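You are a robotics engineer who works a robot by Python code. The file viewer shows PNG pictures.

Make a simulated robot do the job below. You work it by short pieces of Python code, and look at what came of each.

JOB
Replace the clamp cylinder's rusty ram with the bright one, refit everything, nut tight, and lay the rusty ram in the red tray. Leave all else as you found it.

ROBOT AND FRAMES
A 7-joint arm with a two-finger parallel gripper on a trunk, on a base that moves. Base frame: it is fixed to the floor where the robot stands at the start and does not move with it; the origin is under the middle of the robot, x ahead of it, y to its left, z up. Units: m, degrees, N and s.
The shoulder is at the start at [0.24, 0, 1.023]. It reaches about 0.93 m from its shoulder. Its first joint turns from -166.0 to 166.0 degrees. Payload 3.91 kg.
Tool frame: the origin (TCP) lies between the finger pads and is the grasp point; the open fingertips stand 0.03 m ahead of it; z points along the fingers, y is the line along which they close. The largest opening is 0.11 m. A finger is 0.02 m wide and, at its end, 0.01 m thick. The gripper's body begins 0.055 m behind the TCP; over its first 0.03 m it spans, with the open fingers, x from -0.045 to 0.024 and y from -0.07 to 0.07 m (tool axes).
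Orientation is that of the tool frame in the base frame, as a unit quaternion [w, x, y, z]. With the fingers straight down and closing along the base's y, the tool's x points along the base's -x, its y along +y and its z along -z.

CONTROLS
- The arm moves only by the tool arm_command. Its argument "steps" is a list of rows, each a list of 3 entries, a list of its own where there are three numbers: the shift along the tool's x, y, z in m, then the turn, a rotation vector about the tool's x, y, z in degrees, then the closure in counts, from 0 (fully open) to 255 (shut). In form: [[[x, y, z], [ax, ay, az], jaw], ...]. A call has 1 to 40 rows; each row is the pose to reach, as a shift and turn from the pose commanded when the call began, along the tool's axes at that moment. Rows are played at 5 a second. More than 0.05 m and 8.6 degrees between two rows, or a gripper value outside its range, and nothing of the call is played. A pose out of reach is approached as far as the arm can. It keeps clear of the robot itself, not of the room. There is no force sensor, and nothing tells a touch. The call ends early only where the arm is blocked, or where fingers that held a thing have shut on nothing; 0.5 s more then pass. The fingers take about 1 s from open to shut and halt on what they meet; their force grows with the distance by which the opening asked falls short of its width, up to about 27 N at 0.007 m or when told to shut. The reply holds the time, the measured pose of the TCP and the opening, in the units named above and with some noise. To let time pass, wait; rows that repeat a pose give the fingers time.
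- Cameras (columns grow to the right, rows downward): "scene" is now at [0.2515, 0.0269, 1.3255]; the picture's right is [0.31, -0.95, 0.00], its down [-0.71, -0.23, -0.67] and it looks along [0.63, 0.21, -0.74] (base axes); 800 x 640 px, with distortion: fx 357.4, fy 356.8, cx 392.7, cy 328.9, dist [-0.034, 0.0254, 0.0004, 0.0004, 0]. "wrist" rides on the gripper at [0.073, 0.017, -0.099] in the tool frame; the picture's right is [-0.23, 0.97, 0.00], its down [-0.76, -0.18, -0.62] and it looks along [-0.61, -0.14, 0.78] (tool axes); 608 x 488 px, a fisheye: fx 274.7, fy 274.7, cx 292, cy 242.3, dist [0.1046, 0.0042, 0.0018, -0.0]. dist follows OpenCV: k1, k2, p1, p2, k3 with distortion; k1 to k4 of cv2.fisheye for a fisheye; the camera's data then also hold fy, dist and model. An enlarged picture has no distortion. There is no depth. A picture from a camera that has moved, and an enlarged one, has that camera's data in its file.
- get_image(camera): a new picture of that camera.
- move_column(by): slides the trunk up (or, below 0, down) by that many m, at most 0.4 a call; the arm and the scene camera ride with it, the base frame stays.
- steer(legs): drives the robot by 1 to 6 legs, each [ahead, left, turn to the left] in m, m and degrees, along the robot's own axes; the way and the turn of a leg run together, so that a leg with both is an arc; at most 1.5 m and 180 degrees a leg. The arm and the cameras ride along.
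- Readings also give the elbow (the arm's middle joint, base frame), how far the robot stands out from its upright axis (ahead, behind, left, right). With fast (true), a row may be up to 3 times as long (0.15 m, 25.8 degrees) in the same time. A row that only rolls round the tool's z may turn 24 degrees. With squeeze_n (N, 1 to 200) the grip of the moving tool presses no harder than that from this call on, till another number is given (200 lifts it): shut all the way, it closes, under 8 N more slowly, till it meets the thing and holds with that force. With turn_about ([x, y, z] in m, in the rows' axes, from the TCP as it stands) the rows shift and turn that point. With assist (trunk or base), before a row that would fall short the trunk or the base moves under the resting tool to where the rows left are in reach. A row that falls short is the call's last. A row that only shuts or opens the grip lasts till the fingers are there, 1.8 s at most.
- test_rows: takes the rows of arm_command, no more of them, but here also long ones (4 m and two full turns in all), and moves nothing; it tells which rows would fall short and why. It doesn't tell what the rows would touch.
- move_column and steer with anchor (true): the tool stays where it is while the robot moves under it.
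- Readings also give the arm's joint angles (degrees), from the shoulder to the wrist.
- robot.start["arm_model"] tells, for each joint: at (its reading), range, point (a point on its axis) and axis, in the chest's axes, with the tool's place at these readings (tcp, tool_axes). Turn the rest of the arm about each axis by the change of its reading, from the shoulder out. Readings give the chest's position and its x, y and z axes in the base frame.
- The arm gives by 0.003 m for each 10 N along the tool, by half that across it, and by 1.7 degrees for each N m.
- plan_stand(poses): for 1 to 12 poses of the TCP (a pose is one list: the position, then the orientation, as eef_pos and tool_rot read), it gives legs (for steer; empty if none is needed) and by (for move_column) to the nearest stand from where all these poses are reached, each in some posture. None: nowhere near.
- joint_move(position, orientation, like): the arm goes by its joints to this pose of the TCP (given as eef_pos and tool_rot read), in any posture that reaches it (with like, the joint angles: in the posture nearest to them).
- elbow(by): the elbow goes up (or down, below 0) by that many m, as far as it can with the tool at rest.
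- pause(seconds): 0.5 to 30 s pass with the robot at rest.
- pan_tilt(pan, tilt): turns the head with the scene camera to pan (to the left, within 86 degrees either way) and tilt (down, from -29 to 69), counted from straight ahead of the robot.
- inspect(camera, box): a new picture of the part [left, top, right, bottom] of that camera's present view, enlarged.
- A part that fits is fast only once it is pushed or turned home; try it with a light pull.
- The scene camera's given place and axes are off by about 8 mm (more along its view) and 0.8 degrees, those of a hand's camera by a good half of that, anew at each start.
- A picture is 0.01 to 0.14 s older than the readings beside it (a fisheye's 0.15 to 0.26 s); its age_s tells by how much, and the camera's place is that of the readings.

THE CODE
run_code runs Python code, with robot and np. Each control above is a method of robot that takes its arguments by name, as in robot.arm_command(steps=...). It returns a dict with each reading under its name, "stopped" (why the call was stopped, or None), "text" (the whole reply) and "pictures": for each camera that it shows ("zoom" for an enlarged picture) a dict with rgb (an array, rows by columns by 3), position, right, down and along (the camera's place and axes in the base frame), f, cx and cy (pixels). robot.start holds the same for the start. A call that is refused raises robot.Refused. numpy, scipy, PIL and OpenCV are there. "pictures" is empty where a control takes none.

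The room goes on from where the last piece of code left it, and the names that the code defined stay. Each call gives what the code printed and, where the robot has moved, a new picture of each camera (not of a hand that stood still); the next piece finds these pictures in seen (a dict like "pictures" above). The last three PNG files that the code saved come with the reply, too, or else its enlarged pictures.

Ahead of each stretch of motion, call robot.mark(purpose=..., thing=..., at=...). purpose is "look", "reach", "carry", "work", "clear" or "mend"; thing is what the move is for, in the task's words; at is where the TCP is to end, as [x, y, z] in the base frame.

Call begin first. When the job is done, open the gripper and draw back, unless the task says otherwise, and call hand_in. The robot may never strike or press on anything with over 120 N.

Request:
begin()

```text
The code runs in /workdir/runs/start0.
clock: 0.0
eef_pos: [0.4311, -0.3498, 1.0268]
tool_rot: [-0.001, 0.0, 1.0, 0.0]
width: 0.11
joint angles: [4.0, 98.6, 62.5, 114.3, 69.8, 110.8, 55.9]
elbow: [0.5926, -0.0556, 1.093]
trunk travel left (down, up): [-0.538, 0.144]
robot x, y, heading: [0.0009, -0.0005, -0.0]
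stands out: [0.659, 0.34, 0.34, 0.42]
chest position: [0.1402, 0.0003, 1.0241]
chest axes: [[1.0, 0.0, 0.0], [0.0, 1.0, 0.0], [0.0, 0.0, 1.0]]
head pan, tilt: [18.3, 48.0]
at 0 s; pictures: scene, wrist
```

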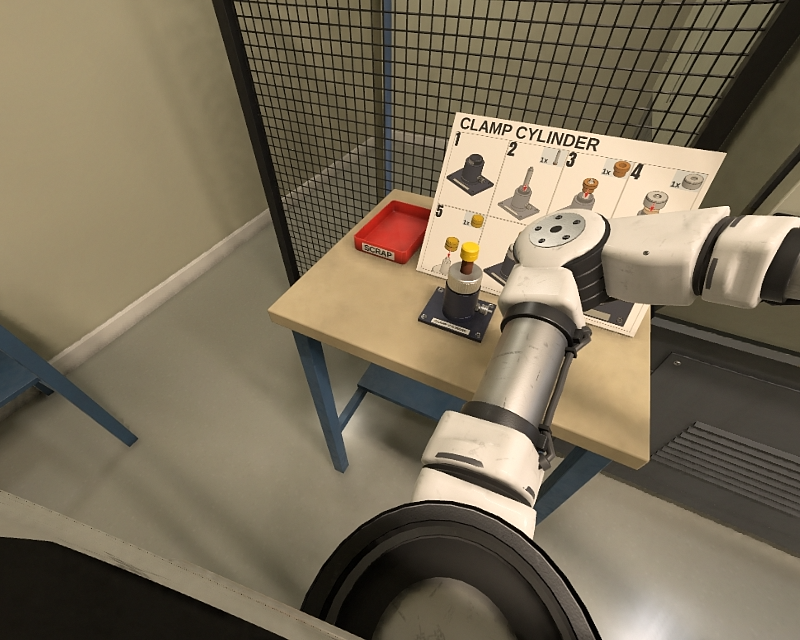

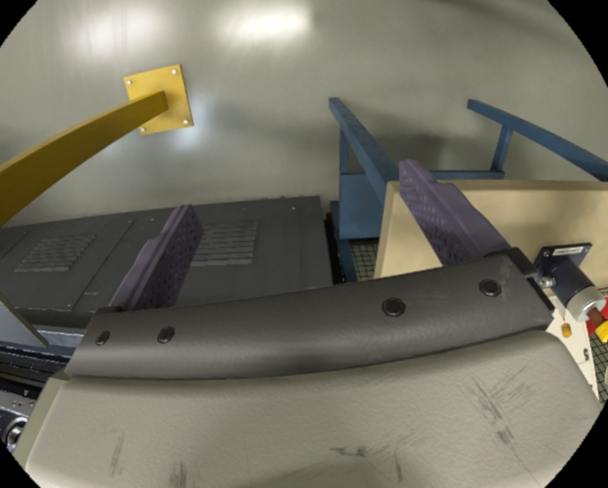

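```python
import json
s=robot.start
print({k:v for k,v in s.items() if k not in('pictures',)})
for k,p in s['pictures'].items():
    print(k,{a:b for a,b in p.items() if a!='rgb'})
from PIL import Image
r=robot.inspect(camera='scene',box=[410,100,730,356]); Image.fromarray(r['pictures']['zoom']['rgb']).save('a.png')
print({a:b for a,b in r['pictures']['zoom'].items() if a!='rgb'})
r=robot.inspect(camera='scene',box=[400,230,540,350]); Image.fromarray(r['pictures']['zoom']['rgb']).save('b.png')
```

```text
{'stopped': None, 'text': 'clock: 0.0\neef_pos: [0.4311, -0.3498, 1.0268]\ntool_rot: [-0.001, 0.0, 1.0, 0.0]\nwidth: 0.11\njoint angles: [4.0, 98.6, 62.5, 114.3, 69.8, 110.8, 55.9]\nelbow: [0.5926, -0.0556, 1.093]\ntrunk travel left (down, up): [-0.538, 0.144]\nrobot x, y, heading: [0.0009, -0.0005, -0.0]\nstands out: [0.659, 0.34, 0.34, 0.42]\nchest position: [0.1402, 0.0003, 1.0241]\nchest axes: [[1.0, 0.0, 0.0], [0.0, 1.0, 0.0], [0.0, 0.0, 1.0]]\nhead pan, tilt: [18.3, 48.0]', 'clock': 0.0, 'eef_pos': [0.4311, -0.3498, 1.0268], 'tool_rot': [-0.001, 0.0, 1.0, 0.0], 'width': 0.11, 'joint angles': [4.0, 98.6, 62.5, 114.3, 69.8, 110.8, 55.9], 'elbow': [0.5926, -0.0556, 1.093], 'trunk travel left (down, up)': [-0.538, 0.144], 'robot x, y, heading': [0.0009, -0.0005, -0.0], 'stands out': [0.659, 0.34, 0.34, 0.42], 'chest position': [0.1402, 0.0003, 1.0241], 'chest axes': [[1.0, 0.0, 0.0], [0.0, 1.0, 0.0], [0.0, 0.0, 1.0]], 'head pan, tilt': [18.3, 48.0], 'arm_model': {'at': [3.99, 98.55, 62.51, 114.26, 69.78, 110.79, 55.92], 'range': [[-164.0, 164.0], [-66.0, 124.0], [-147.0, 147.0], [2.0, 147.0], [-164.0, 164.0], [-115.0, 115.0], [-172.0, 172.0]], 'point': [[0.1, 0.0, 0.1], [0.1, 0.0, 0.0], [0.2065, -0.0074, 0.0161], [0.4505, -0.0558, 0.0696], [0.42, -0.16, 0.1219], [0.2917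, -0.3495, 0.2088], [0.2917, -0.3495, 0.1388]], 'axis': [[0.0, 0.0, -1.0], [-0.0696, -0.9976, 0.0], [0.9865, -0.0689, 0.1487], [0.0995, -0.4696, -0.8773], [-0.5241, -0.7742, 0.355], [0.8281, -0.5606, 0.0], [-0.0001, -0.0001, -1.0]], 'slides': [False, False, False, False, False, False, False], 'tcp': [0.2917, -0.3495, 0.0038], 'tool_axes': [[-1.0, 0.0002, 0.0001], [0.0002, 1.0, -0.0001], [-0.0001, -0.0001, -1.0]]}}
scene {'position': array([0.2515, 0.0269, 1.3255]), 'right': array([ 0.3143, -0.9493,  0.    ]), 'down': array([-0.7057, -0.2336, -0.6688]), 'along': array([ 0.6349,  0.2102, -0.7434]), 'f': 357.4, 'cx': 392.7, 'cy': 328.9, 'fy': 356.8, 'dist': array([-0.034 ,  0.0254,  0.0004,  0.0004,  0.    ]), 'model': 'radial', 'age_s': 0.017}
wrist {'position': array([ 0.3606, -0.3332,  1.1258]), 'right': array([2.268e-01, 9.740e-01, 5.000e-04]), 'down': array([ 0.7622, -0.1778,  0.6225]), 'along': array([ 0.6063, -0.1408, -0.7826]), 'f': 274.7, 'cx': 292.0, 'cy': 242.3, 'fy': 274.7, 'dist': array([ 0.1046,  0.0042,  0.0018, -0.    ]), 'model': 'fisheye', 'age_s': 0.257}
{'position': array([0.2515, 0.0269, 1.3255]), 'right': array([ 0.3143, -0.9493,  0.    ]), 'down': array([-0.7057, -0.2336, -0.6688]), 'along': array([ 0.6349,  0.2102, -0.7434]), 'f': 882.0, 'cx': -41.2, 'cy': 572.6, 'age_s': 0.017}
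at 0 s; pictures: a.png, b.png
```

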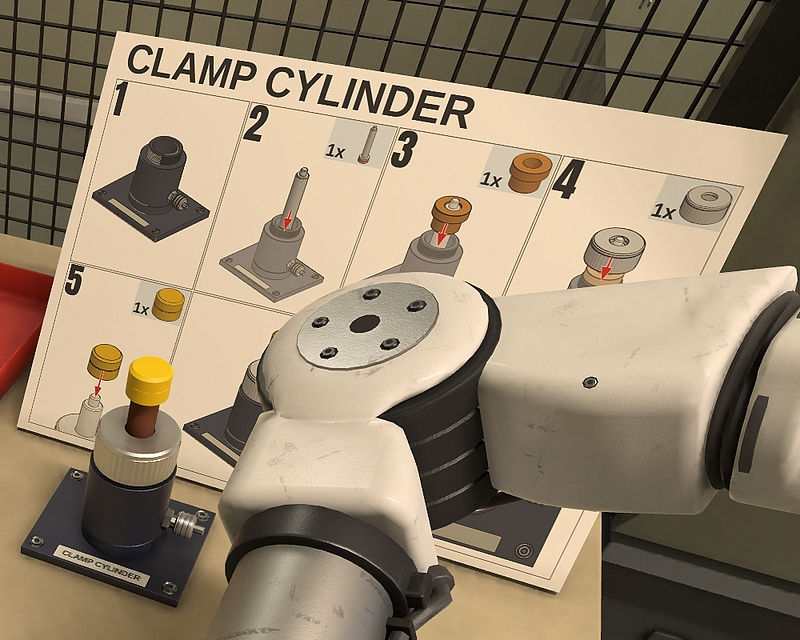

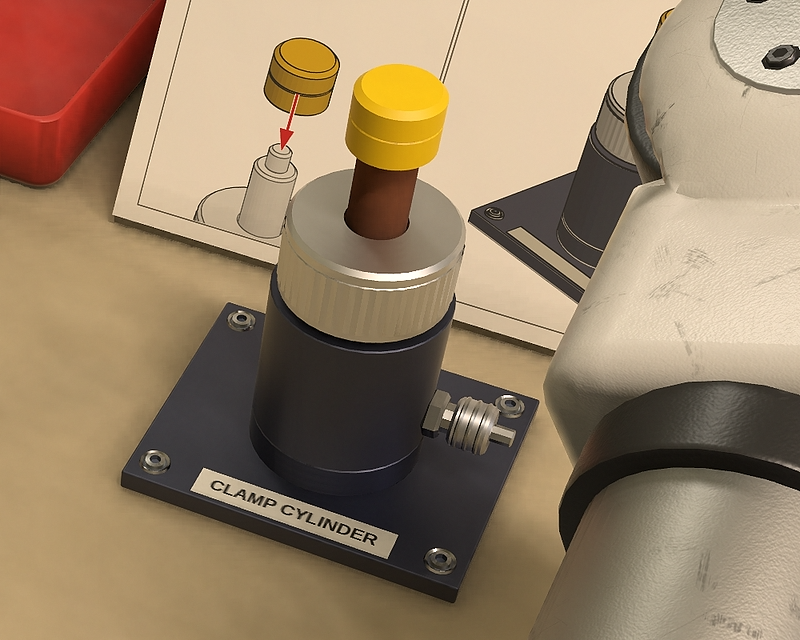

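```python
def zoom(box,name,cam='scene'):
    r=robot.inspect(camera=cam,box=box); p=r['pictures']['zoom']; Image.fromarray(p['rgb']).save(name); return p
z1=zoom([440,125,575,233],'a.png')
z2=zoom([560,140,710,240],'b.png')
z3=zoom([330,180,470,290],'c.png')
```

```text
at 0 s; pictures: a.png, b.png, c.png
```

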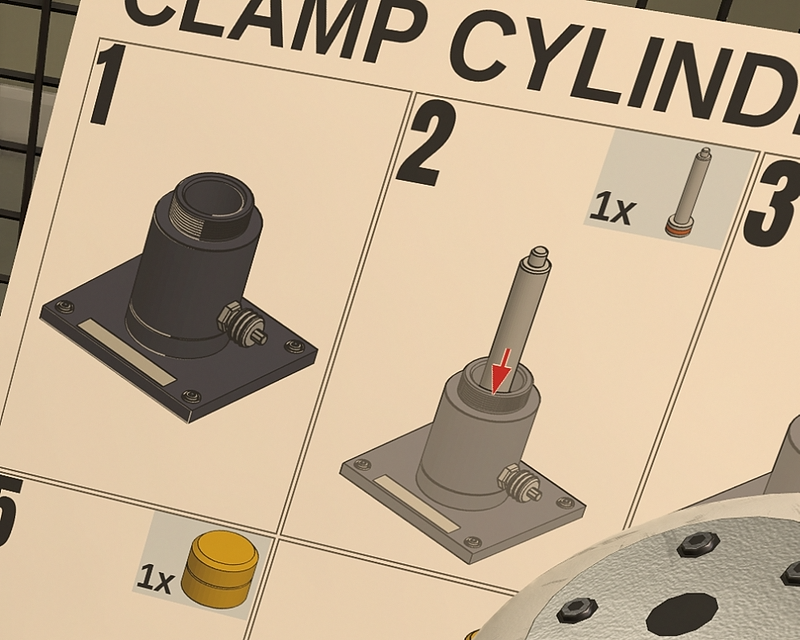

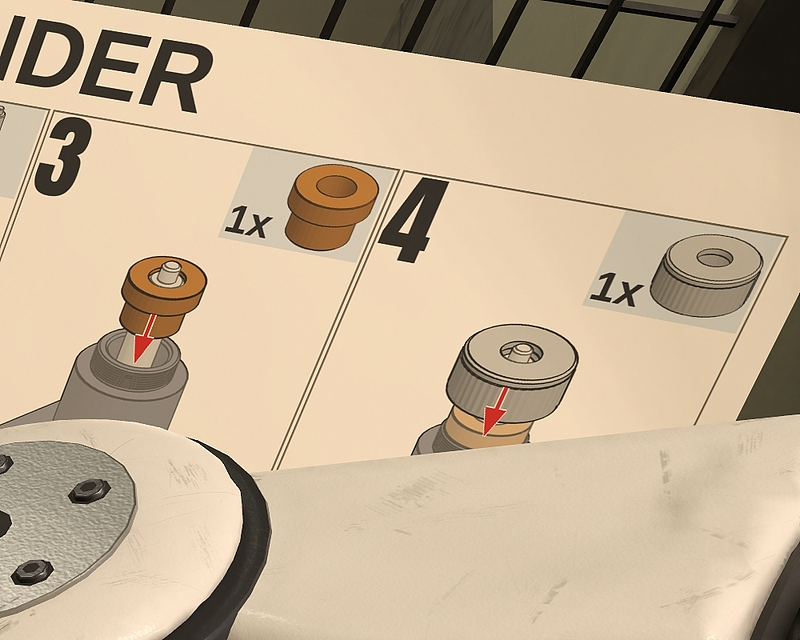

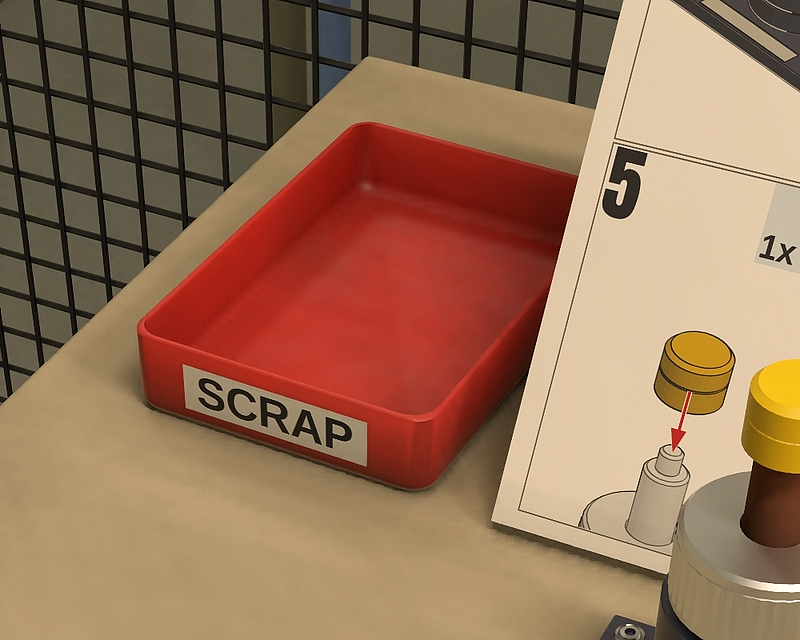

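```python
import cv2
from scipy.spatial.transform import Rotation as Rot
np.set_printoptions(precision=4,suppress=True)
def ray(p,u,v):
    f=p['f'];fy=p.get('fy',f)
    K=np.array([[f,0,p['cx']],[0,fy,p['cy']],[0,0,1.]])
    pt=np.array([[[u,v]]],float)
    if 'dist' in p and p.get('model')=='fisheye':
        x,y=cv2.fisheye.undistortPoints(pt,K,np.array(p['dist'],float))[0,0]
    elif 'dist' in p:
        x,y=cv2.undistortPoints(pt,K,np.array(p['dist'],float))[0,0]
    else:
        x,y=(u-p['cx'])/f,(v-p['cy'])/fy
    d=x*np.array(p['right'])+y*np.array(p['down'])+np.array(p['along'])
    return np.array(p['position']),d/np.linalg.norm(d)
def proj(p,X):
    X=np.atleast_2d(np.array(X,float))-np.array(p['position'])
    C=np.stack([X@np.array(p['right']),X@np.array(p['down']),X@np.array(p['along'])],1)
    f=p['f'];fy=p.get('fy',f)
    K=np.array([[f,0,p['cx']],[0,fy,p['cy']],[0,0,1.]])
    if 'dist' in p and p.get('model')=='fisheye':
        return cv2.fisheye.projectPoints(C[None],np.zeros(3),np.zeros(3),K,np.array(p['dist'],float))[0][0]
    d=np.array(p['dist'],float) if 'dist' in p else None
    return cv2.projectPoints(C,np.zeros(3),np.zeros(3),K,d)[0][:,0]
def onz(p,u,v,z):
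    o,d=ray(p,u,v); return o+d*(z-o[2])/d[2]
def tri(*obs):
    A=np.zeros((3,3));b=np.zeros(3);rs=[]
    for p,u,v in obs:
        o,d=ray(p,u,v);M=np.eye(3)-np.outer(d,d);A+=M;b+=M@o;rs.append((o,M))
    X=np.linalg.solve(A,b)
    return X,[float(np.linalg.norm(M@(X-o))) for o,M in rs]
S0=s['pictures']['scene'];W0=s['pictures']['wrist']
print(tri((S0,649,461),(W0,388,182)))
w1=zoom([488,220,608,370],'a.png','wrist')
w2=zoom([360,140,608,340],'b.png','wrist')
z4=zoom([400,230,540,350],'c.png')
```

```text
(array([ 0.5359, -0.2507,  0.8328]), [0.010719021155782275, 0.010719021155782353])
at 0 s; pictures: a.png, b.png, c.png
```

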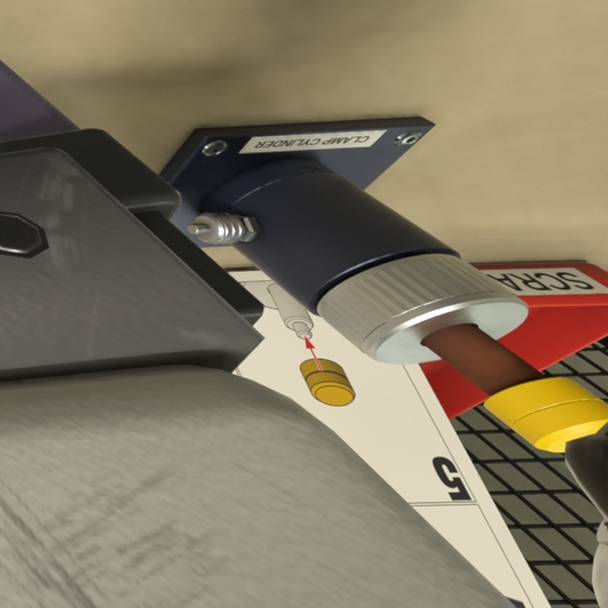

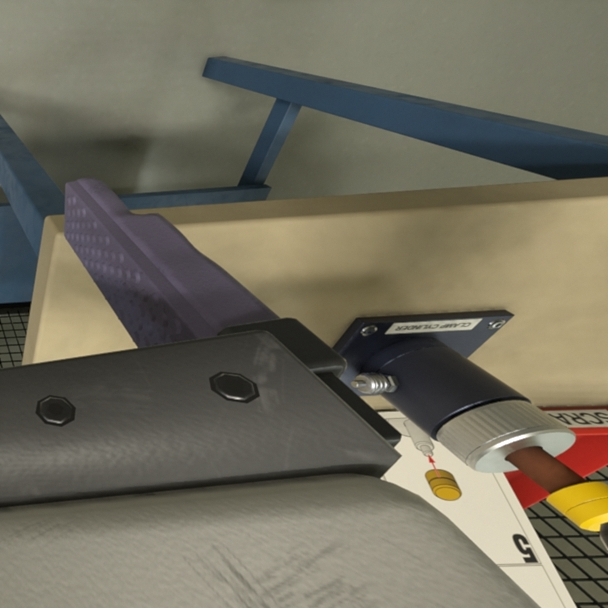

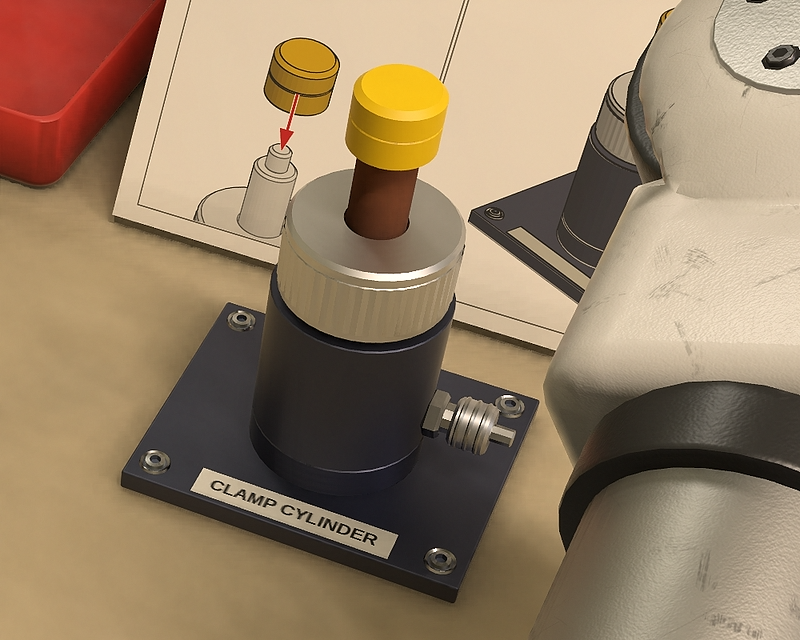

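```python
print(tri((z4,154,460),(w1,408,140)))
print(tri((z4,441,559),(w1,214,149)))
print('cap top',tri((z4,401,90),(w1,573,433)))
print('nut top',tri((z4,377,218),(w1,450,335)))
print('board cap',tri((z4,305,59),(w1,334,394)))
for z in (0.78,0.80,0.82):
    print(z,[onz(S0,*q,z) for q in [(268,310),(649,461),(395,189),(417,270),(634,337),(356,248),(404,263)]])
```

```text
(array([0.6972, 0.1143, 0.8611]), [0.0012199029903757338, 0.0012199029903758058])
(array([0.6836, 0.0139, 0.8593]), [0.00030553879280957423, 0.00030553879280928594])
cap top (array([0.7322, 0.0581, 1.0009]), [0.0014304715589637158, 0.0014304715589639147])
nut top (array([0.7295, 0.0578, 0.9554]), [0.0012808693077872853, 0.0012808693077873004])
board cap (array([0.8571, 0.1024, 0.9239]), [0.003337492921874164, 0.003337492921874274])
0.78 [array([0.6849, 0.4549, 0.78  ]), array([ 0.5803, -0.2833,  0.78  ]), array([1.2918, 0.3636, 0.78  ]), array([0.9177, 0.1857, 0.78  ]), array([ 0.8506, -0.2911,  0.78  ]), array([0.9552, 0.3599, 0.78  ]), array([0.934 , 0.2235, 0.78  ])]
0.8 [array([0.669 , 0.4392, 0.8   ]), array([ 0.5682, -0.2719,  0.8   ]), array([1.2537, 0.3513, 0.8   ]), array([0.8933, 0.1799, 0.8   ]), array([ 0.8286, -0.2794,  0.8   ]), array([0.9294, 0.3477, 0.8   ]), array([0.909 , 0.2163, 0.8   ])]
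0.82 [array([0.6531, 0.4235, 0.82  ]), array([ 0.5562, -0.2605,  0.82  ]), array([1.2155, 0.3389, 0.82  ]), array([0.8689, 0.174 , 0.82  ]), array([ 0.8066, -0.2677,  0.82  ]), array([0.9036, 0.3355, 0.82  ]), array([0.884 , 0.2091, 0.82  ])]
at 0 s; pictures: none, as the robot has not moved
```

```python
from scipy.optimize import least_squares
zt=0.851
BL=onz(S0,417,270,zt);BR=onz(S0,634,337,zt);print(BL,BR)
e=(BR-BL)/np.linalg.norm(BR-BL)
for P,q in((BL,(457,112)),(BR,(726,153))):
    o,d=ray(S0,*q); t=((P-o)@e)/(d@e); print('top',o+t*d)
print('table',[onz(S0,*q,zt) for q in [(268,310),(649,461),(395,189)]])
print('tray floor',[onz(z3,*q,zt) for q in [(147,405),(430,490),(366,187)]])
print('fence',onz(S0,293,283,0))
AM=s['arm_model']
def fk(q,chest):
    T=np.eye(4);pts=[]
    for i in range(7):
        a=np.array(AM['axis'][i]);a=a/np.linalg.norm(a);p=np.array(AM['point'][i])
        pts.append(T[:3,:3]@p+T[:3,3]+chest)
        R=Rot.from_rotvec(a*np.radians(q[i]-AM['at'][i])).as_matrix()
        Ti=np.eye(4);Ti[:3,:3]=R;Ti[:3,3]=p-R@p
        T=T@Ti
    return T[:3,:3]@np.array(AM['tcp'])+T[:3,3]+chest, T[:3,:3]@np.array(AM['tool_axes']).T, np.array(pts)
def Rdown(yaw):  # yaw about base z, 0 = start orientation
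    return Rot.from_euler('z',yaw,degrees=True).as_matrix()@np.diag([-1.,1,-1])
def quat(R):
    x,y,z,w=Rot.from_matrix(R).as_quat();return [w,x,y,z]
def Rq(q): return Rot.from_quat([q[1],q[2],q[3],q[0]]).as_matrix()
poses=[[0.73,0.057,1.12]+quat(Rdown(0)),[0.73,0.057,0.94]+quat(Rdown(0)),[0.68,0.25,0.88]+quat(Rdown(0)),[0.95,0.26,0.95]+quat(Rdown(0)),[0.7,-0.12,0.9]+quat(Rdown(0))]
print(robot.plan_stand(poses=[[float(v) for v in p] for p in poses]))
print(robot.test_rows(steps=[[[-0.15,0.2,-0.05],[0,0,0],0],[[-0.299,0.407,-0.05],[0,0,0],0],[[-0.299,0.407,0.08],[0,0,0],0],[[-0.299,0.407,-0.1],[0,0,0],0],[[-0.52,0.6,-0.05],[0,0,0],0],[[-0.52,0.6,0.1],[0,0,0],0]]))
```

```text
[0.831 0.165 0.851] [ 0.7726 -0.2497  0.851 ]
top [0.9792 0.1441 1.1104]
top [ 0.9294 -0.2718  1.1075]
table [array([0.6285, 0.3992, 0.851 ]), array([ 0.5375, -0.2429,  0.851 ]), array([1.1564, 0.3198, 0.851 ])]
tray floor [array([0.8577, 0.3151, 0.851 ]), array([0.8412, 0.1937, 0.851 ]), array([1.0407, 0.2845, 0.851 ])]
fence [1.5386 1.0479 0.    ]
{'stopped': None, 'text': 'legs: [[0.225, 0.0, 0.0]]\nby: 0.0', 'legs': [[0.225, 0.0, 0.0]], 'by': 0.0, 'pictures': {}}
{'stopped': None, 'text': 'would fall short: row 5, 6 (row 5: joint 6, 7 at its end (1 is at the shoulder); short by 0.126 m and 0.0 degrees; no clear posture reaches the last pose from here; it does with the base 0.1 m ahead and 0.0 to the left; it does with the tool turned by [21.0, -21.0, 0.0] degrees about the base axes; with assist the robot looks for a place from which the rows are in reach)', 'would fall short': 'row 5, 6 (row 5: joint 6, 7 at its end (1 is at the shoulder); short by 0.126 m and 0.0 degrees; no clear posture reaches the last pose from here; it does with the base 0.1 m ahead and 0.0 to the left; it does with the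 tool turned by [21.0, -21.0, 0.0] degrees about the base axes; with assist the robot looks for a place from which the rows are in reach)', 'pictures': {}}
at 0 s; pictures: scene, wrist
```

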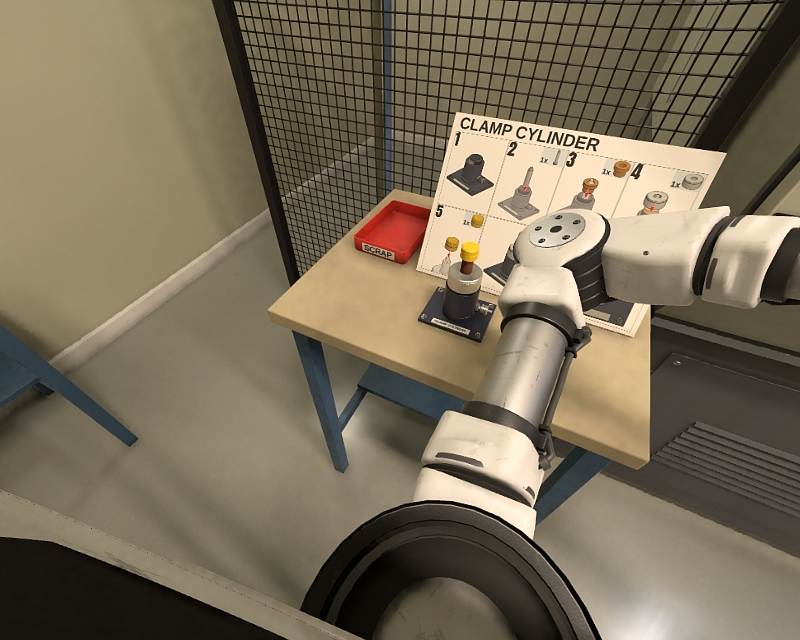

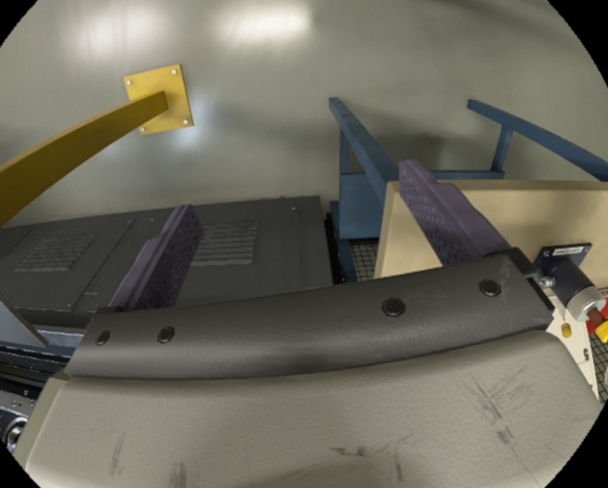

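```python
lo=np.array(AM['range'])[:,0];hi=np.array(AM['range'])[:,1]
def ik(P,R,chest,q0,ez=None,free7=True):
    l=lo.copy();h=hi.copy()
    if free7:l[6]=-720;h[6]=720
    def f(q):
        p,r,pts=fk(q,chest)
        res=list((p-P)*1000)+list(Rot.from_matrix(r@R.T).as_rotvec()*300)
        if ez is not None: res.append((pts[3][2]-ez)*20)
        res+=list((q-q0)*0.003)
        return res
    o=least_squares(f,np.clip(q0,l+1e-3,h-1e-3),bounds=(l,h));p,r,pts=fk(o.x,chest)
    return o.x,np.linalg.norm(p-P),pts[3]
q0=np.array(s['joint angles']);ch=np.array(s['chest position'])
for dz in (0,0.12):
  for P in ([0.73,0.057,1.12],[0.73,0.057,0.96],[0.68,0.25,0.885],[0.92,0.25,0.95],[0.7,-0.12,0.98]):
    q,e,el=ik(np.array(P),Rdown(0),ch+[0,0,dz],q0,ez=1.09+dz)
    print(dz,P,q.round(0),round(e,4),el)
print(ik(np.array([0.73,0.057,1.]),Rdown(30),ch,q0,ez=1.09))
```

```text
0 [0.73, 0.057, 1.12] [-53. 110.  65.  85.  70. 115. 138.] 0.0 [0.4677 0.2454 1.1619]
0 [0.73, 0.057, 0.96] [-58.  99.  77. 101.  78. 101. 135.] 0.0 [0.4571 0.2822 1.0898]
0 [0.68, 0.25, 0.885] [-81. 100.  89. 102.  80.  89. 159.] 0.0 [0.3308 0.3442 1.0898]
0 [0.92, 0.25, 0.95] [-26. 100.  81.  11.  97. 100. 195.] 0.0086 [0.5742 0.123  1.0887]
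0 [0.7, -0.12, 0.98] [-38.  99.  73. 103.  77. 104. 111.] 0.0 [0.5407 0.1905 1.0899]
0.12 [0.73, 0.057, 1.12] [-56.  99.  71.  98.  78. 108. 135.] 0.0 [0.4656 0.2754 1.2098]
0.12 [0.73, 0.057, 0.96] [-59. 101.  95. 105.  81.  82. 135.] 0.0 [0.453  0.2853 1.2098]
0.12 [0.68, 0.25, 0.885] [-77. 102. 108. 102.  81.  70. 159.] 0.0 [0.3503 0.3385 1.2097]
0.12 [0.92, 0.25, 0.95] [-23.  87.  39.  10. 141.  95. 197.] 0.0006 [0.5806 0.1221 1.1533]
0.12 [0.7, -0.12, 0.98] [-40. 101.  92. 109.  80.  85. 112.] 0.0 [0.5342 0.2005 1.2098]
(array([-56.036 ,  98.6764,  70.7918,  98.0836,  78.1947, 107.5062,
       104.6592]), np.float64(1.2444513803436526e-07), array([0.4656, 0.2754, 1.0899]))
at 0 s; pictures: none, as the robot has not moved
```

```python
from scipy.spatial.transform import Slerp
from scipy.ndimage import gaussian_filter1d
C={'P':np.array([0.4317,-0.3495,1.0268]),'R':Rdown(0),'jaw':0}
def jw(w): return int(round(np.clip(255*(1-w/0.11),0,255)))
def rows_of(poses):
    out=[]
    for P,R,j in poses:
        out.append([[float(v) for v in C['R'].T@(P-C['P'])],[float(v) for v in Rot.from_matrix(C['R'].T@R).as_rotvec(degrees=True)],int(round(j))])
    return out
def plan(wps,v=0.035,w=7.5,blend=0.5,ramp=1.5):
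    # wps: (P,R,jaw[,v]) ; None keeps the former value
    P,R,j=C['P'],C['R'],C['jaw'];Ps=[P];Rs=[R];Js=[j];T=[0.]
    for wp in wps:
        P2=P if wp[0] is None else np.array(wp[0],float);R2=R if wp[1] is None else wp[1];j2=j if wp[2] is None else wp[2]
        vv=wp[3] if len(wp)>3 else v
        T.append(T[-1]+max(np.linalg.norm(P2-P)/vv,np.degrees(Rot.from_matrix(R.T@R2).magnitude())/w,1e-3))
        P,R,j=P2,R2,j2;Ps.append(P);Rs.append(R);Js.append(j)
    T=np.array(T);Ps=np.array(Ps);dt=0.02;h=ramp/2
    n=max(1,int(np.ceil(T[-1]+ramp-0.3)))
    sl=Slerp(T,Rot.from_matrix(np.array(Rs)));out=[]
    for k in range(1,n+1):
        t=-h+(T[-1]+ramp)*k/n; ts=np.clip(np.linspace(t-h,t+h,21),0,T[-1])
        out.append((np.array([np.interp(ts,T,Ps[:,i]).mean() for i in range(3)]),sl(ts).mean().as_matrix(),np.interp(ts,T,Js).mean()))
    out[-1]=(Ps[-1],Rs[-1],Js[-1])
    return out
def show(r):
    P=np.array(r['eef_pos']);R=Rq(r['tool_rot'])
    print('t',r['clock'],'stopped',r['stopped'],'pos',P,'err mm',((P-C['P'])*1000).round(1),'rot err',Rot.from_matrix(R@C['R'].T).as_rotvec(degrees=True).round(2),'w',r['width'],'q',r['joint angles'],'chest',r['chest position'])
def play(poses,**kw):
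    global last
    r=robot.arm_command(steps=rows_of(poses),**kw);last=r
    C['P'],C['R'],C['jaw']=poses[-1][0].copy(),poses[-1][1].copy(),int(round(poses[-1][2]))
    show(r)
    if r['stopped']:print(r['text'])
    return r
def test(poses): 
    t=robot.test_rows(steps=rows_of(poses))['text'];print(len(poses),t);return t
ps=plan([([0.58,-0.17,1.08],Rdown(40),jw(0.09)),([0.73,0.057,1.06],Rdown(90),jw(0.07))],v=0.04,ramp=3)
test(ps)
robot.mark(purpose='reach',thing='yellow cap',at=[0.73,0.057,1.06])
r=play(ps);print(r['text'])
```

```text
16 every row is in reach
t 3.6 stopped None pos [0.7301 0.0559 1.0577] err mm [ 0.1 -1.1 -2.3] rot err [-0.16 -0.16 -0.08] w 0.0702 q [-56.8, 109.7, 72.3, 92.7, 68.7, 105.5, 48.2] chest [0.1402, 0.0003, 1.024]
clock: 3.6
eef_pos: [0.7301, 0.0559, 1.0577]
tool_rot: [0.0, -0.707, 0.708, -0.002]
width: 0.0702
joint angles: [-56.8, 109.7, 72.3, 92.7, 68.7, 105.5, 48.2]
elbow: [0.4492, 0.2589, 1.1537]
joints allow a turn about the tool's z of: [120.0, -220.0]
trunk travel left (down, up): [-0.538, 0.144]
robot x, y, heading: [0.0009, -0.0005, -0.0]
stands out: [0.786, 0.34, 0.34, 0.34]
chest position: [0.1402, 0.0003, 1.024]
chest axes: [[1.0, 0.0, 0.0], [0.0, 1.0, 0.0], [0.0, 0.0, 1.0]]
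head pan, tilt: [18.3, 48.0]
at 4 s; pictures: scene, wrist
```

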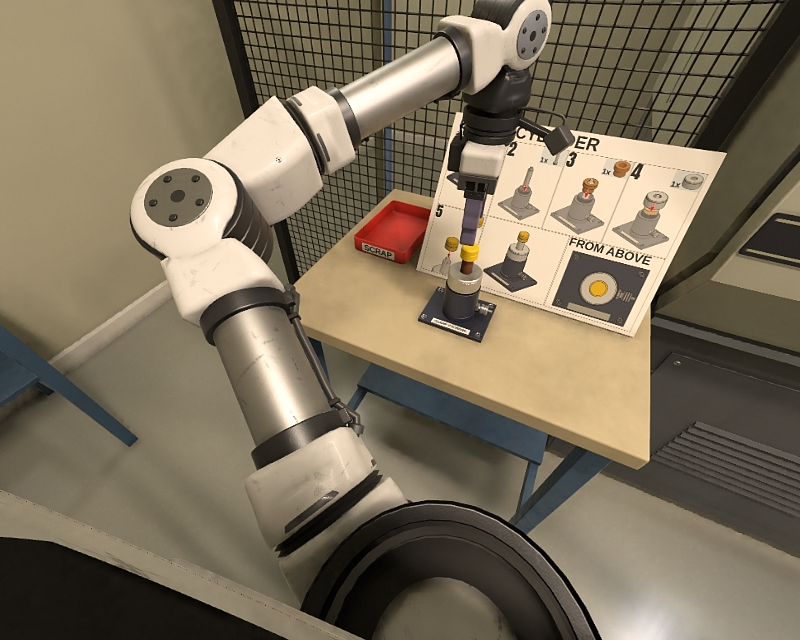

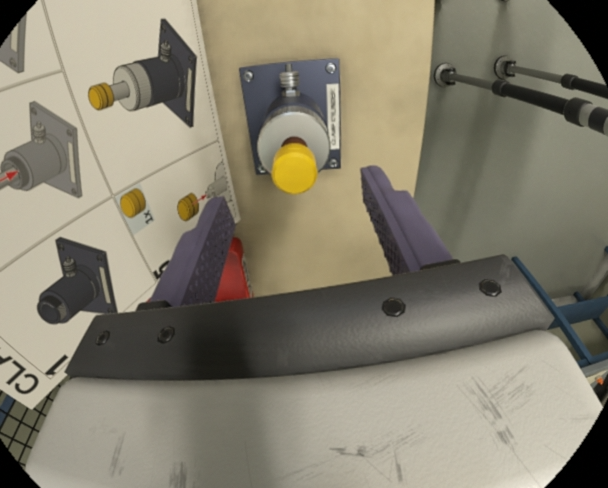

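```python
S1=seen['scene'];W1=seen['wrist']
za=zoom([410,100,730,356],'a.png')
wb=zoom([500,250,608,430],'b.png','wrist')
zc=zoom([0,280,260,520],'c.png')
print(ray(W1,601,384), onz(S1,132,443,0), onz(S1,48,393,0), onz(W1,514,258,0), onz(W1,445,75,0),onz(W1,505,67,0))
```

```text
(array([ 0.7136, -0.017 ,  1.1564]), array([-0.6519,  0.7467, -0.1325])) [0.4929 1.1811 0.    ] [0.5599 1.7025 0.    ] [-0.4853  1.3462  0.    ] [0.1251 0.1763 0.    ] [-0.1644  0.1633  0.    ]
at 4 s; pictures: a.png, b.png, c.png
```

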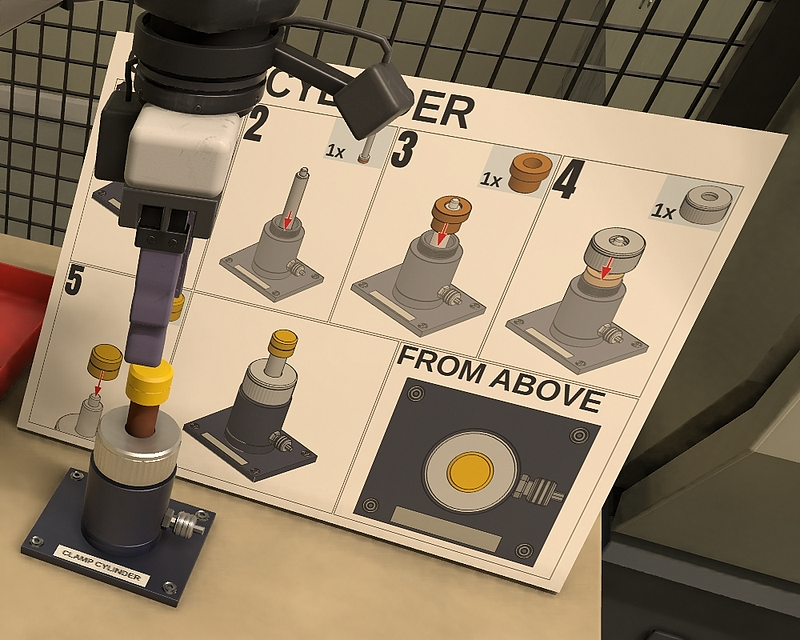

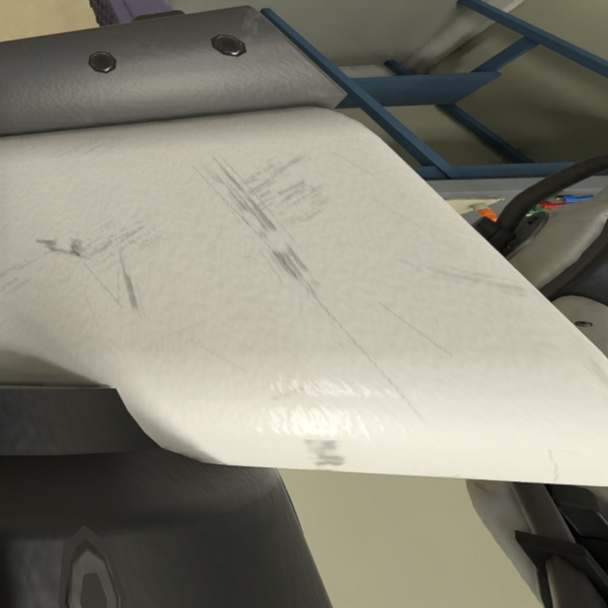

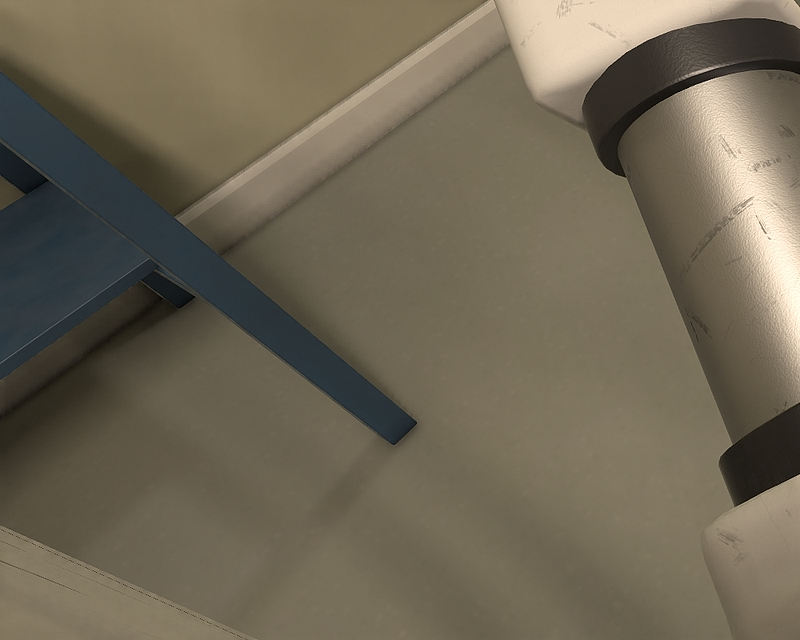

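```python
zs1=zoom([405,180,538,287],'a.png'); zs2=zoom([395,235,528,342],'b.png'); ws1=zoom([220,50,370,200],'c.png','wrist'); ws2=zoom([170,50,420,300],'d.png','wrist')
robot.mark(purpose='look',thing='bright ram',at=[0.73,0.057,1.06])
r=robot.pan_tilt(pan=80,tilt=22);show(r)
import os
for f in 'd',: os.remove(f+'.png')
```

```text
t 5.3 stopped None pos [0.7299 0.0554 1.0577] err mm [-0.1 -1.6 -2.3] rot err [-0.08 -0.24 -0.24] w 0.0702 q [-56.8, 109.7, 72.3, 92.8, 68.7, 105.4, 48.2] chest [0.1402, 0.0003, 1.024]
at 5 s; pictures: scene, wrist, a.png, b.png, c.png
```

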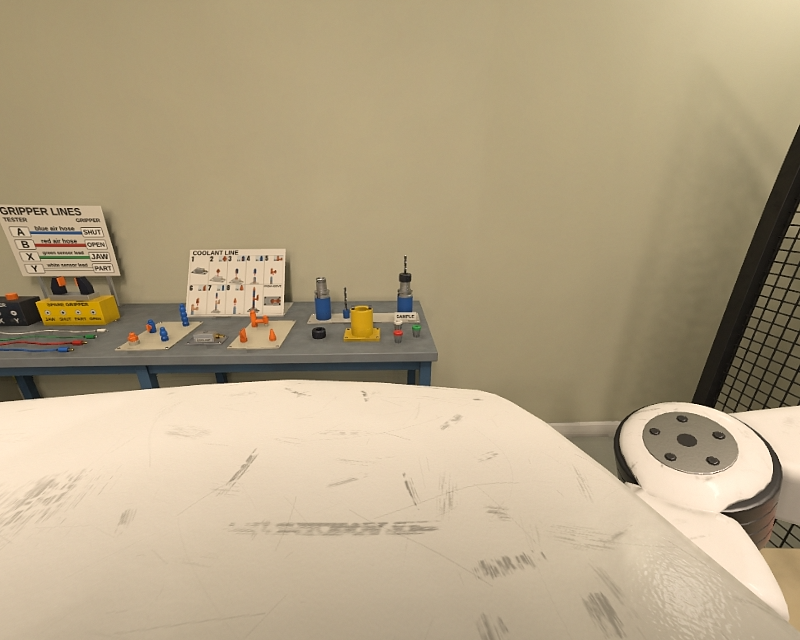

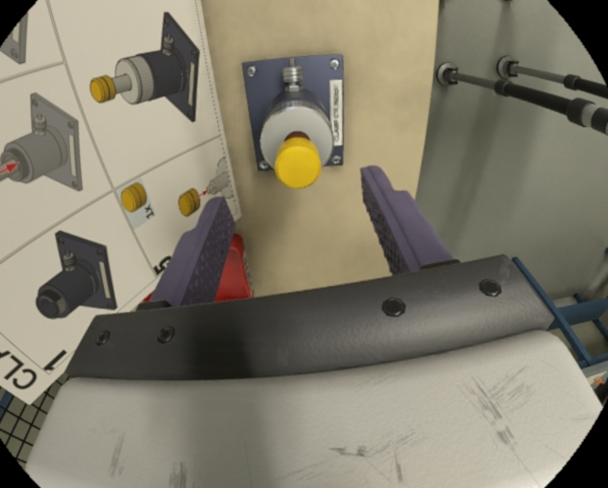

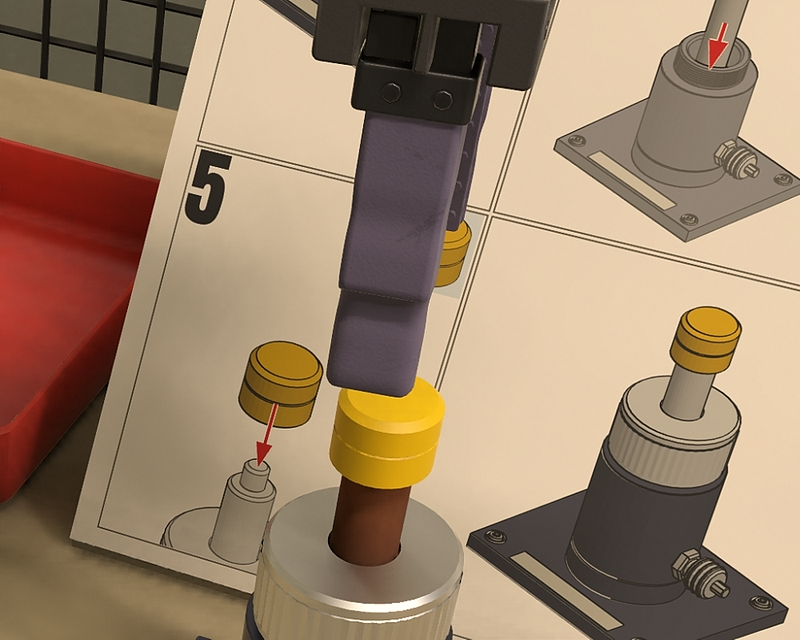

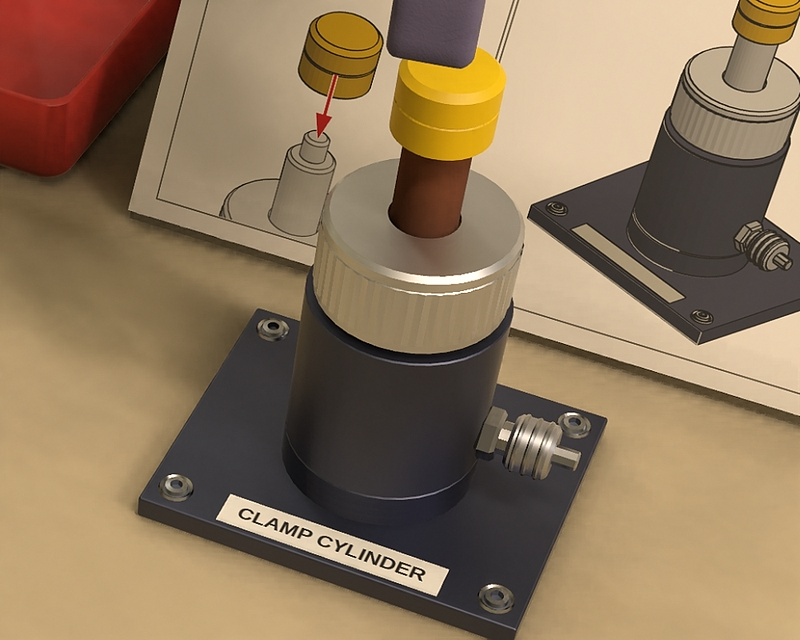

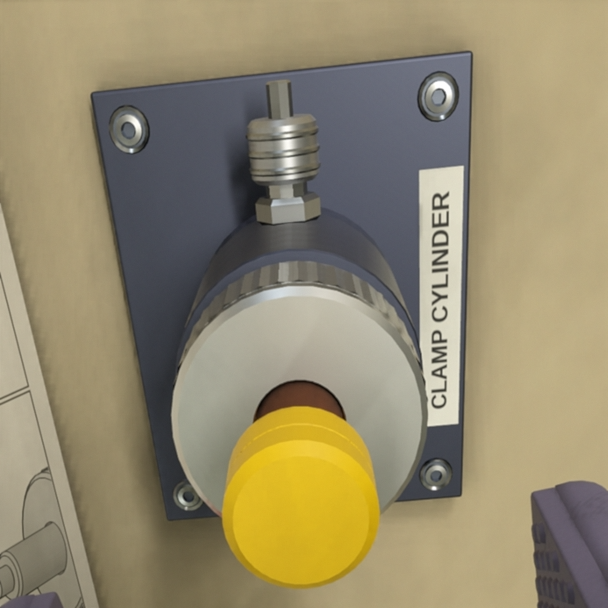

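```python
S2=seen['scene'];W2=seen['wrist']
zoom([290,240,450,368],'a.png');zoom([100,230,300,390],'b.png');zoom([0,200,200,380],'c.png');
```

```text
at 5 s; pictures: a.png, b.png, c.png
```

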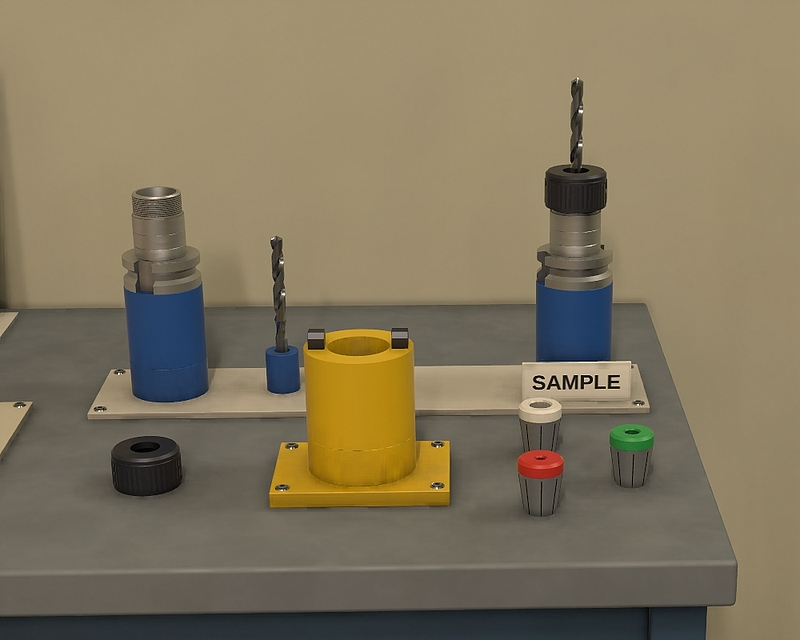

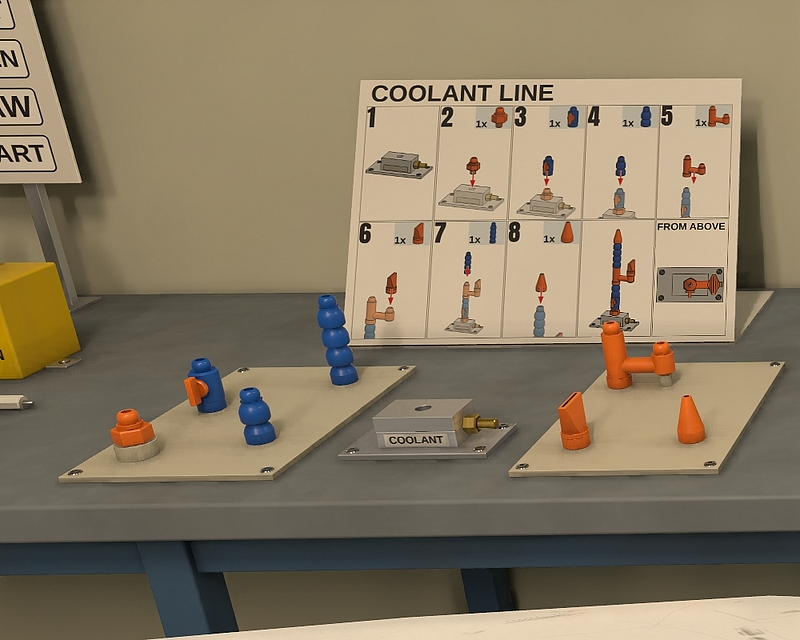

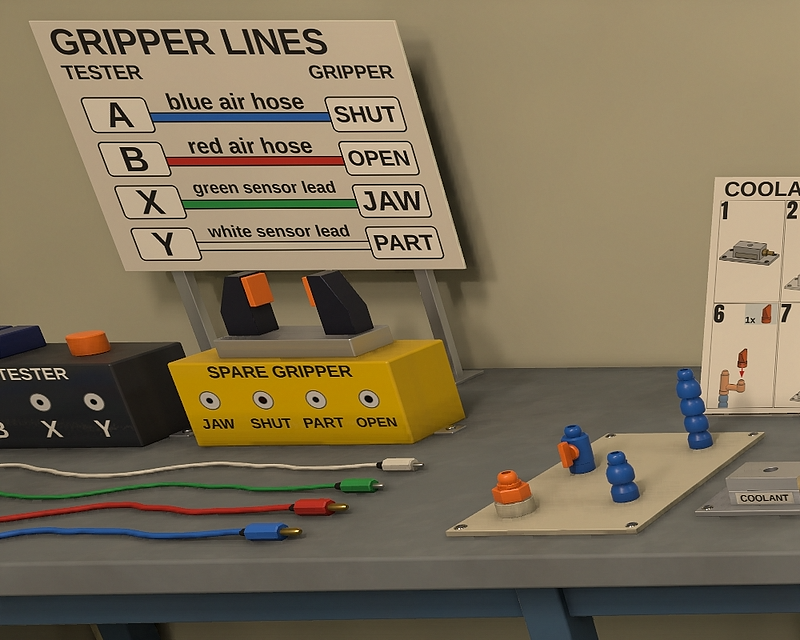

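```python
robot.mark(purpose='look',thing='bright ram',at=[0.73,0.057,1.06])
r=robot.pan_tilt(pan=-25,tilt=32);show(r)
```

```text
t 7.5 stopped None pos [0.7299 0.0554 1.0577] err mm [-0.1 -1.6 -2.3] rot err [-0.08 -0.24 -0.24] w 0.0702 q [-56.8, 109.7, 72.3, 92.8, 68.7, 105.4, 48.2] chest [0.1402, 0.0003, 1.024]
at 8 s; pictures: scene, wrist
```

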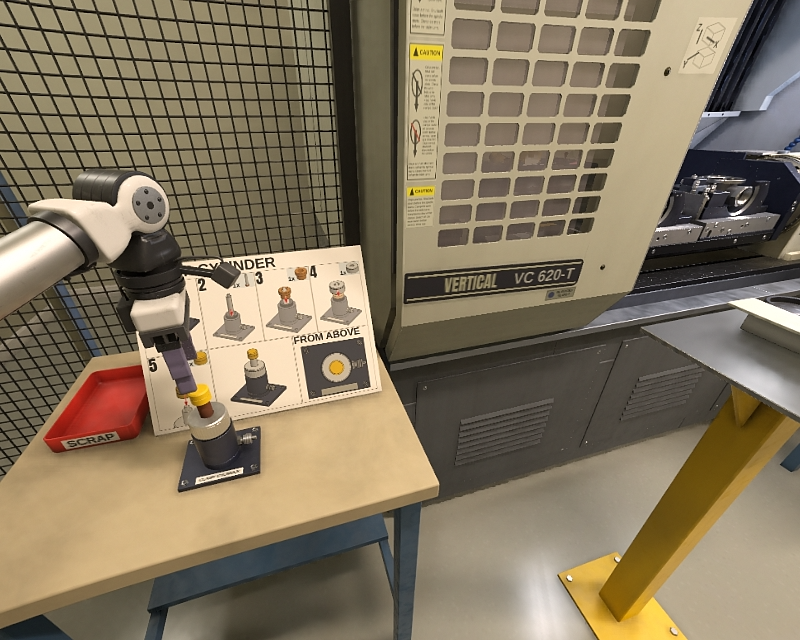

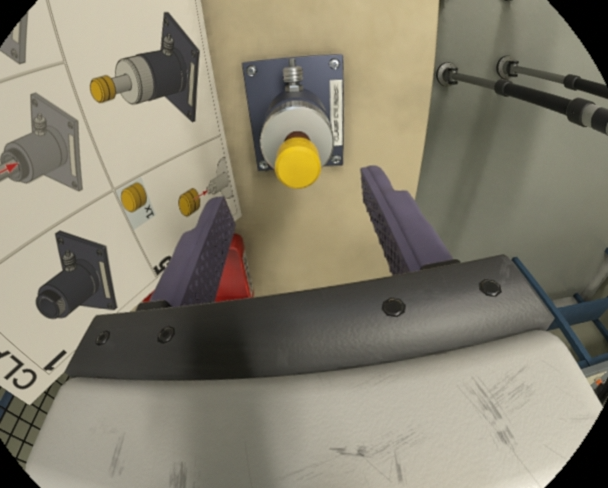

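```python
S3=seen['scene']
zs3=zoom([150,375,290,500],'a.png')
ws1=zoom([220,50,370,200],'c.png','wrist')
r=robot.pan_tilt(pan=-80,tilt=25);show(r)
```

```text
t 9.2 stopped None pos [0.7299 0.0554 1.0577] err mm [-0.1 -1.6 -2.3] rot err [-0.08 -0.24 -0.24] w 0.0702 q [-56.8, 109.7, 72.3, 92.8, 68.7, 105.4, 48.2] chest [0.1402, 0.0003, 1.024]
at 9 s; pictures: scene, wrist, a.png, c.png
```

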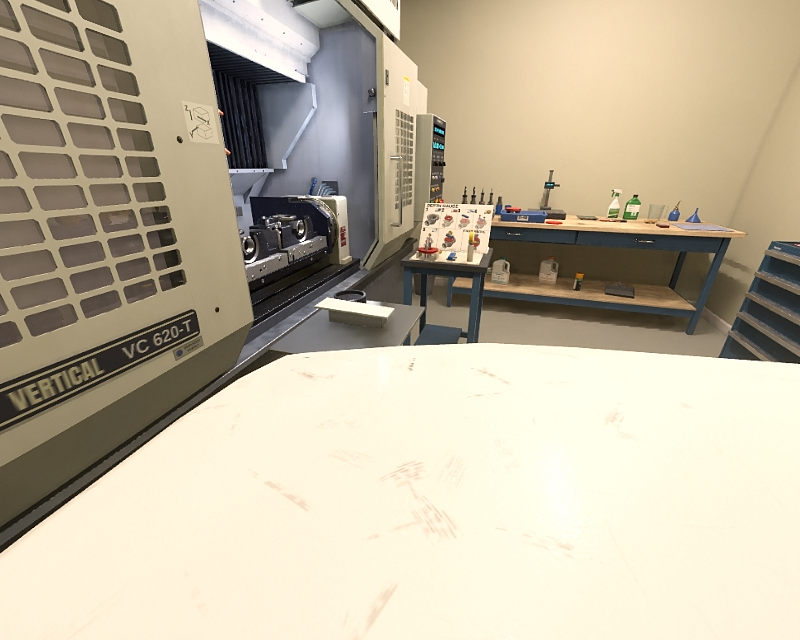

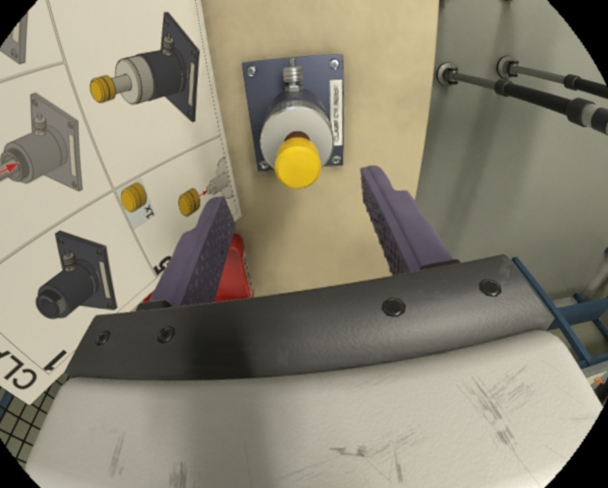

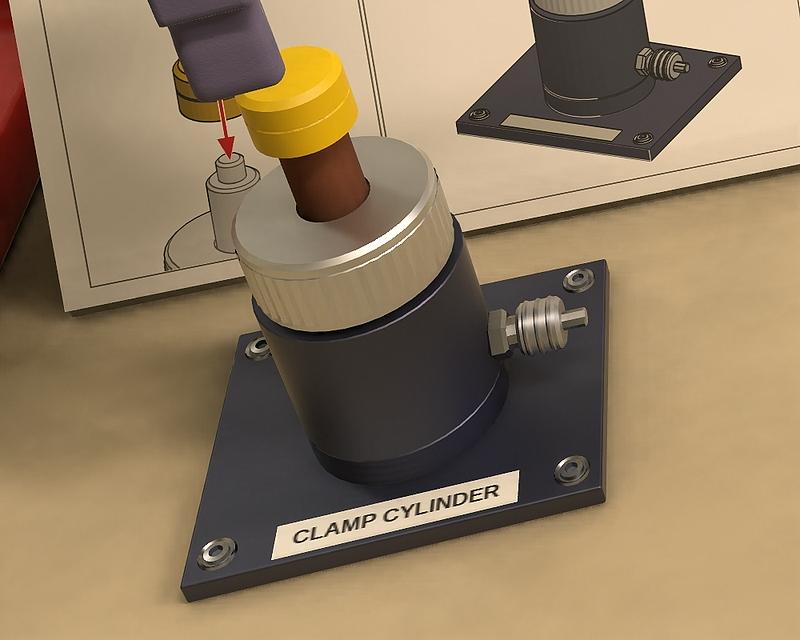

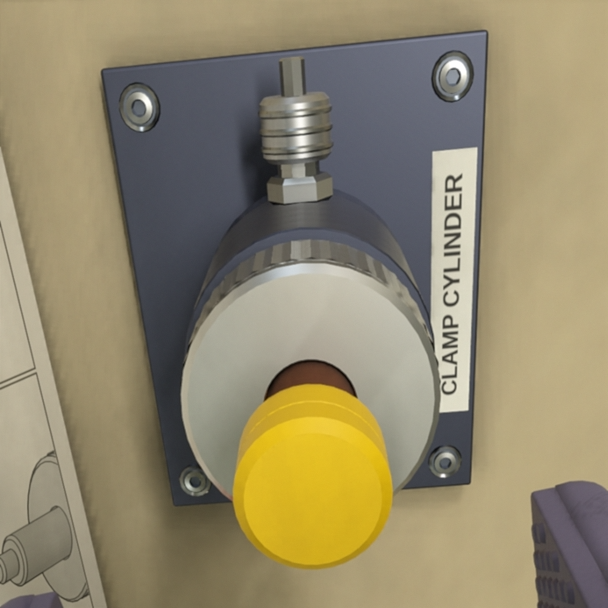

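```python
S4=seen['scene']
zr1=zoom([390,185,515,285],'a.png');zr2=zoom([270,260,430,360],'b.png');zr3=zoom([480,150,750,330],'c.png');
```

```text
at 9 s; pictures: a.png, b.png, c.png
```

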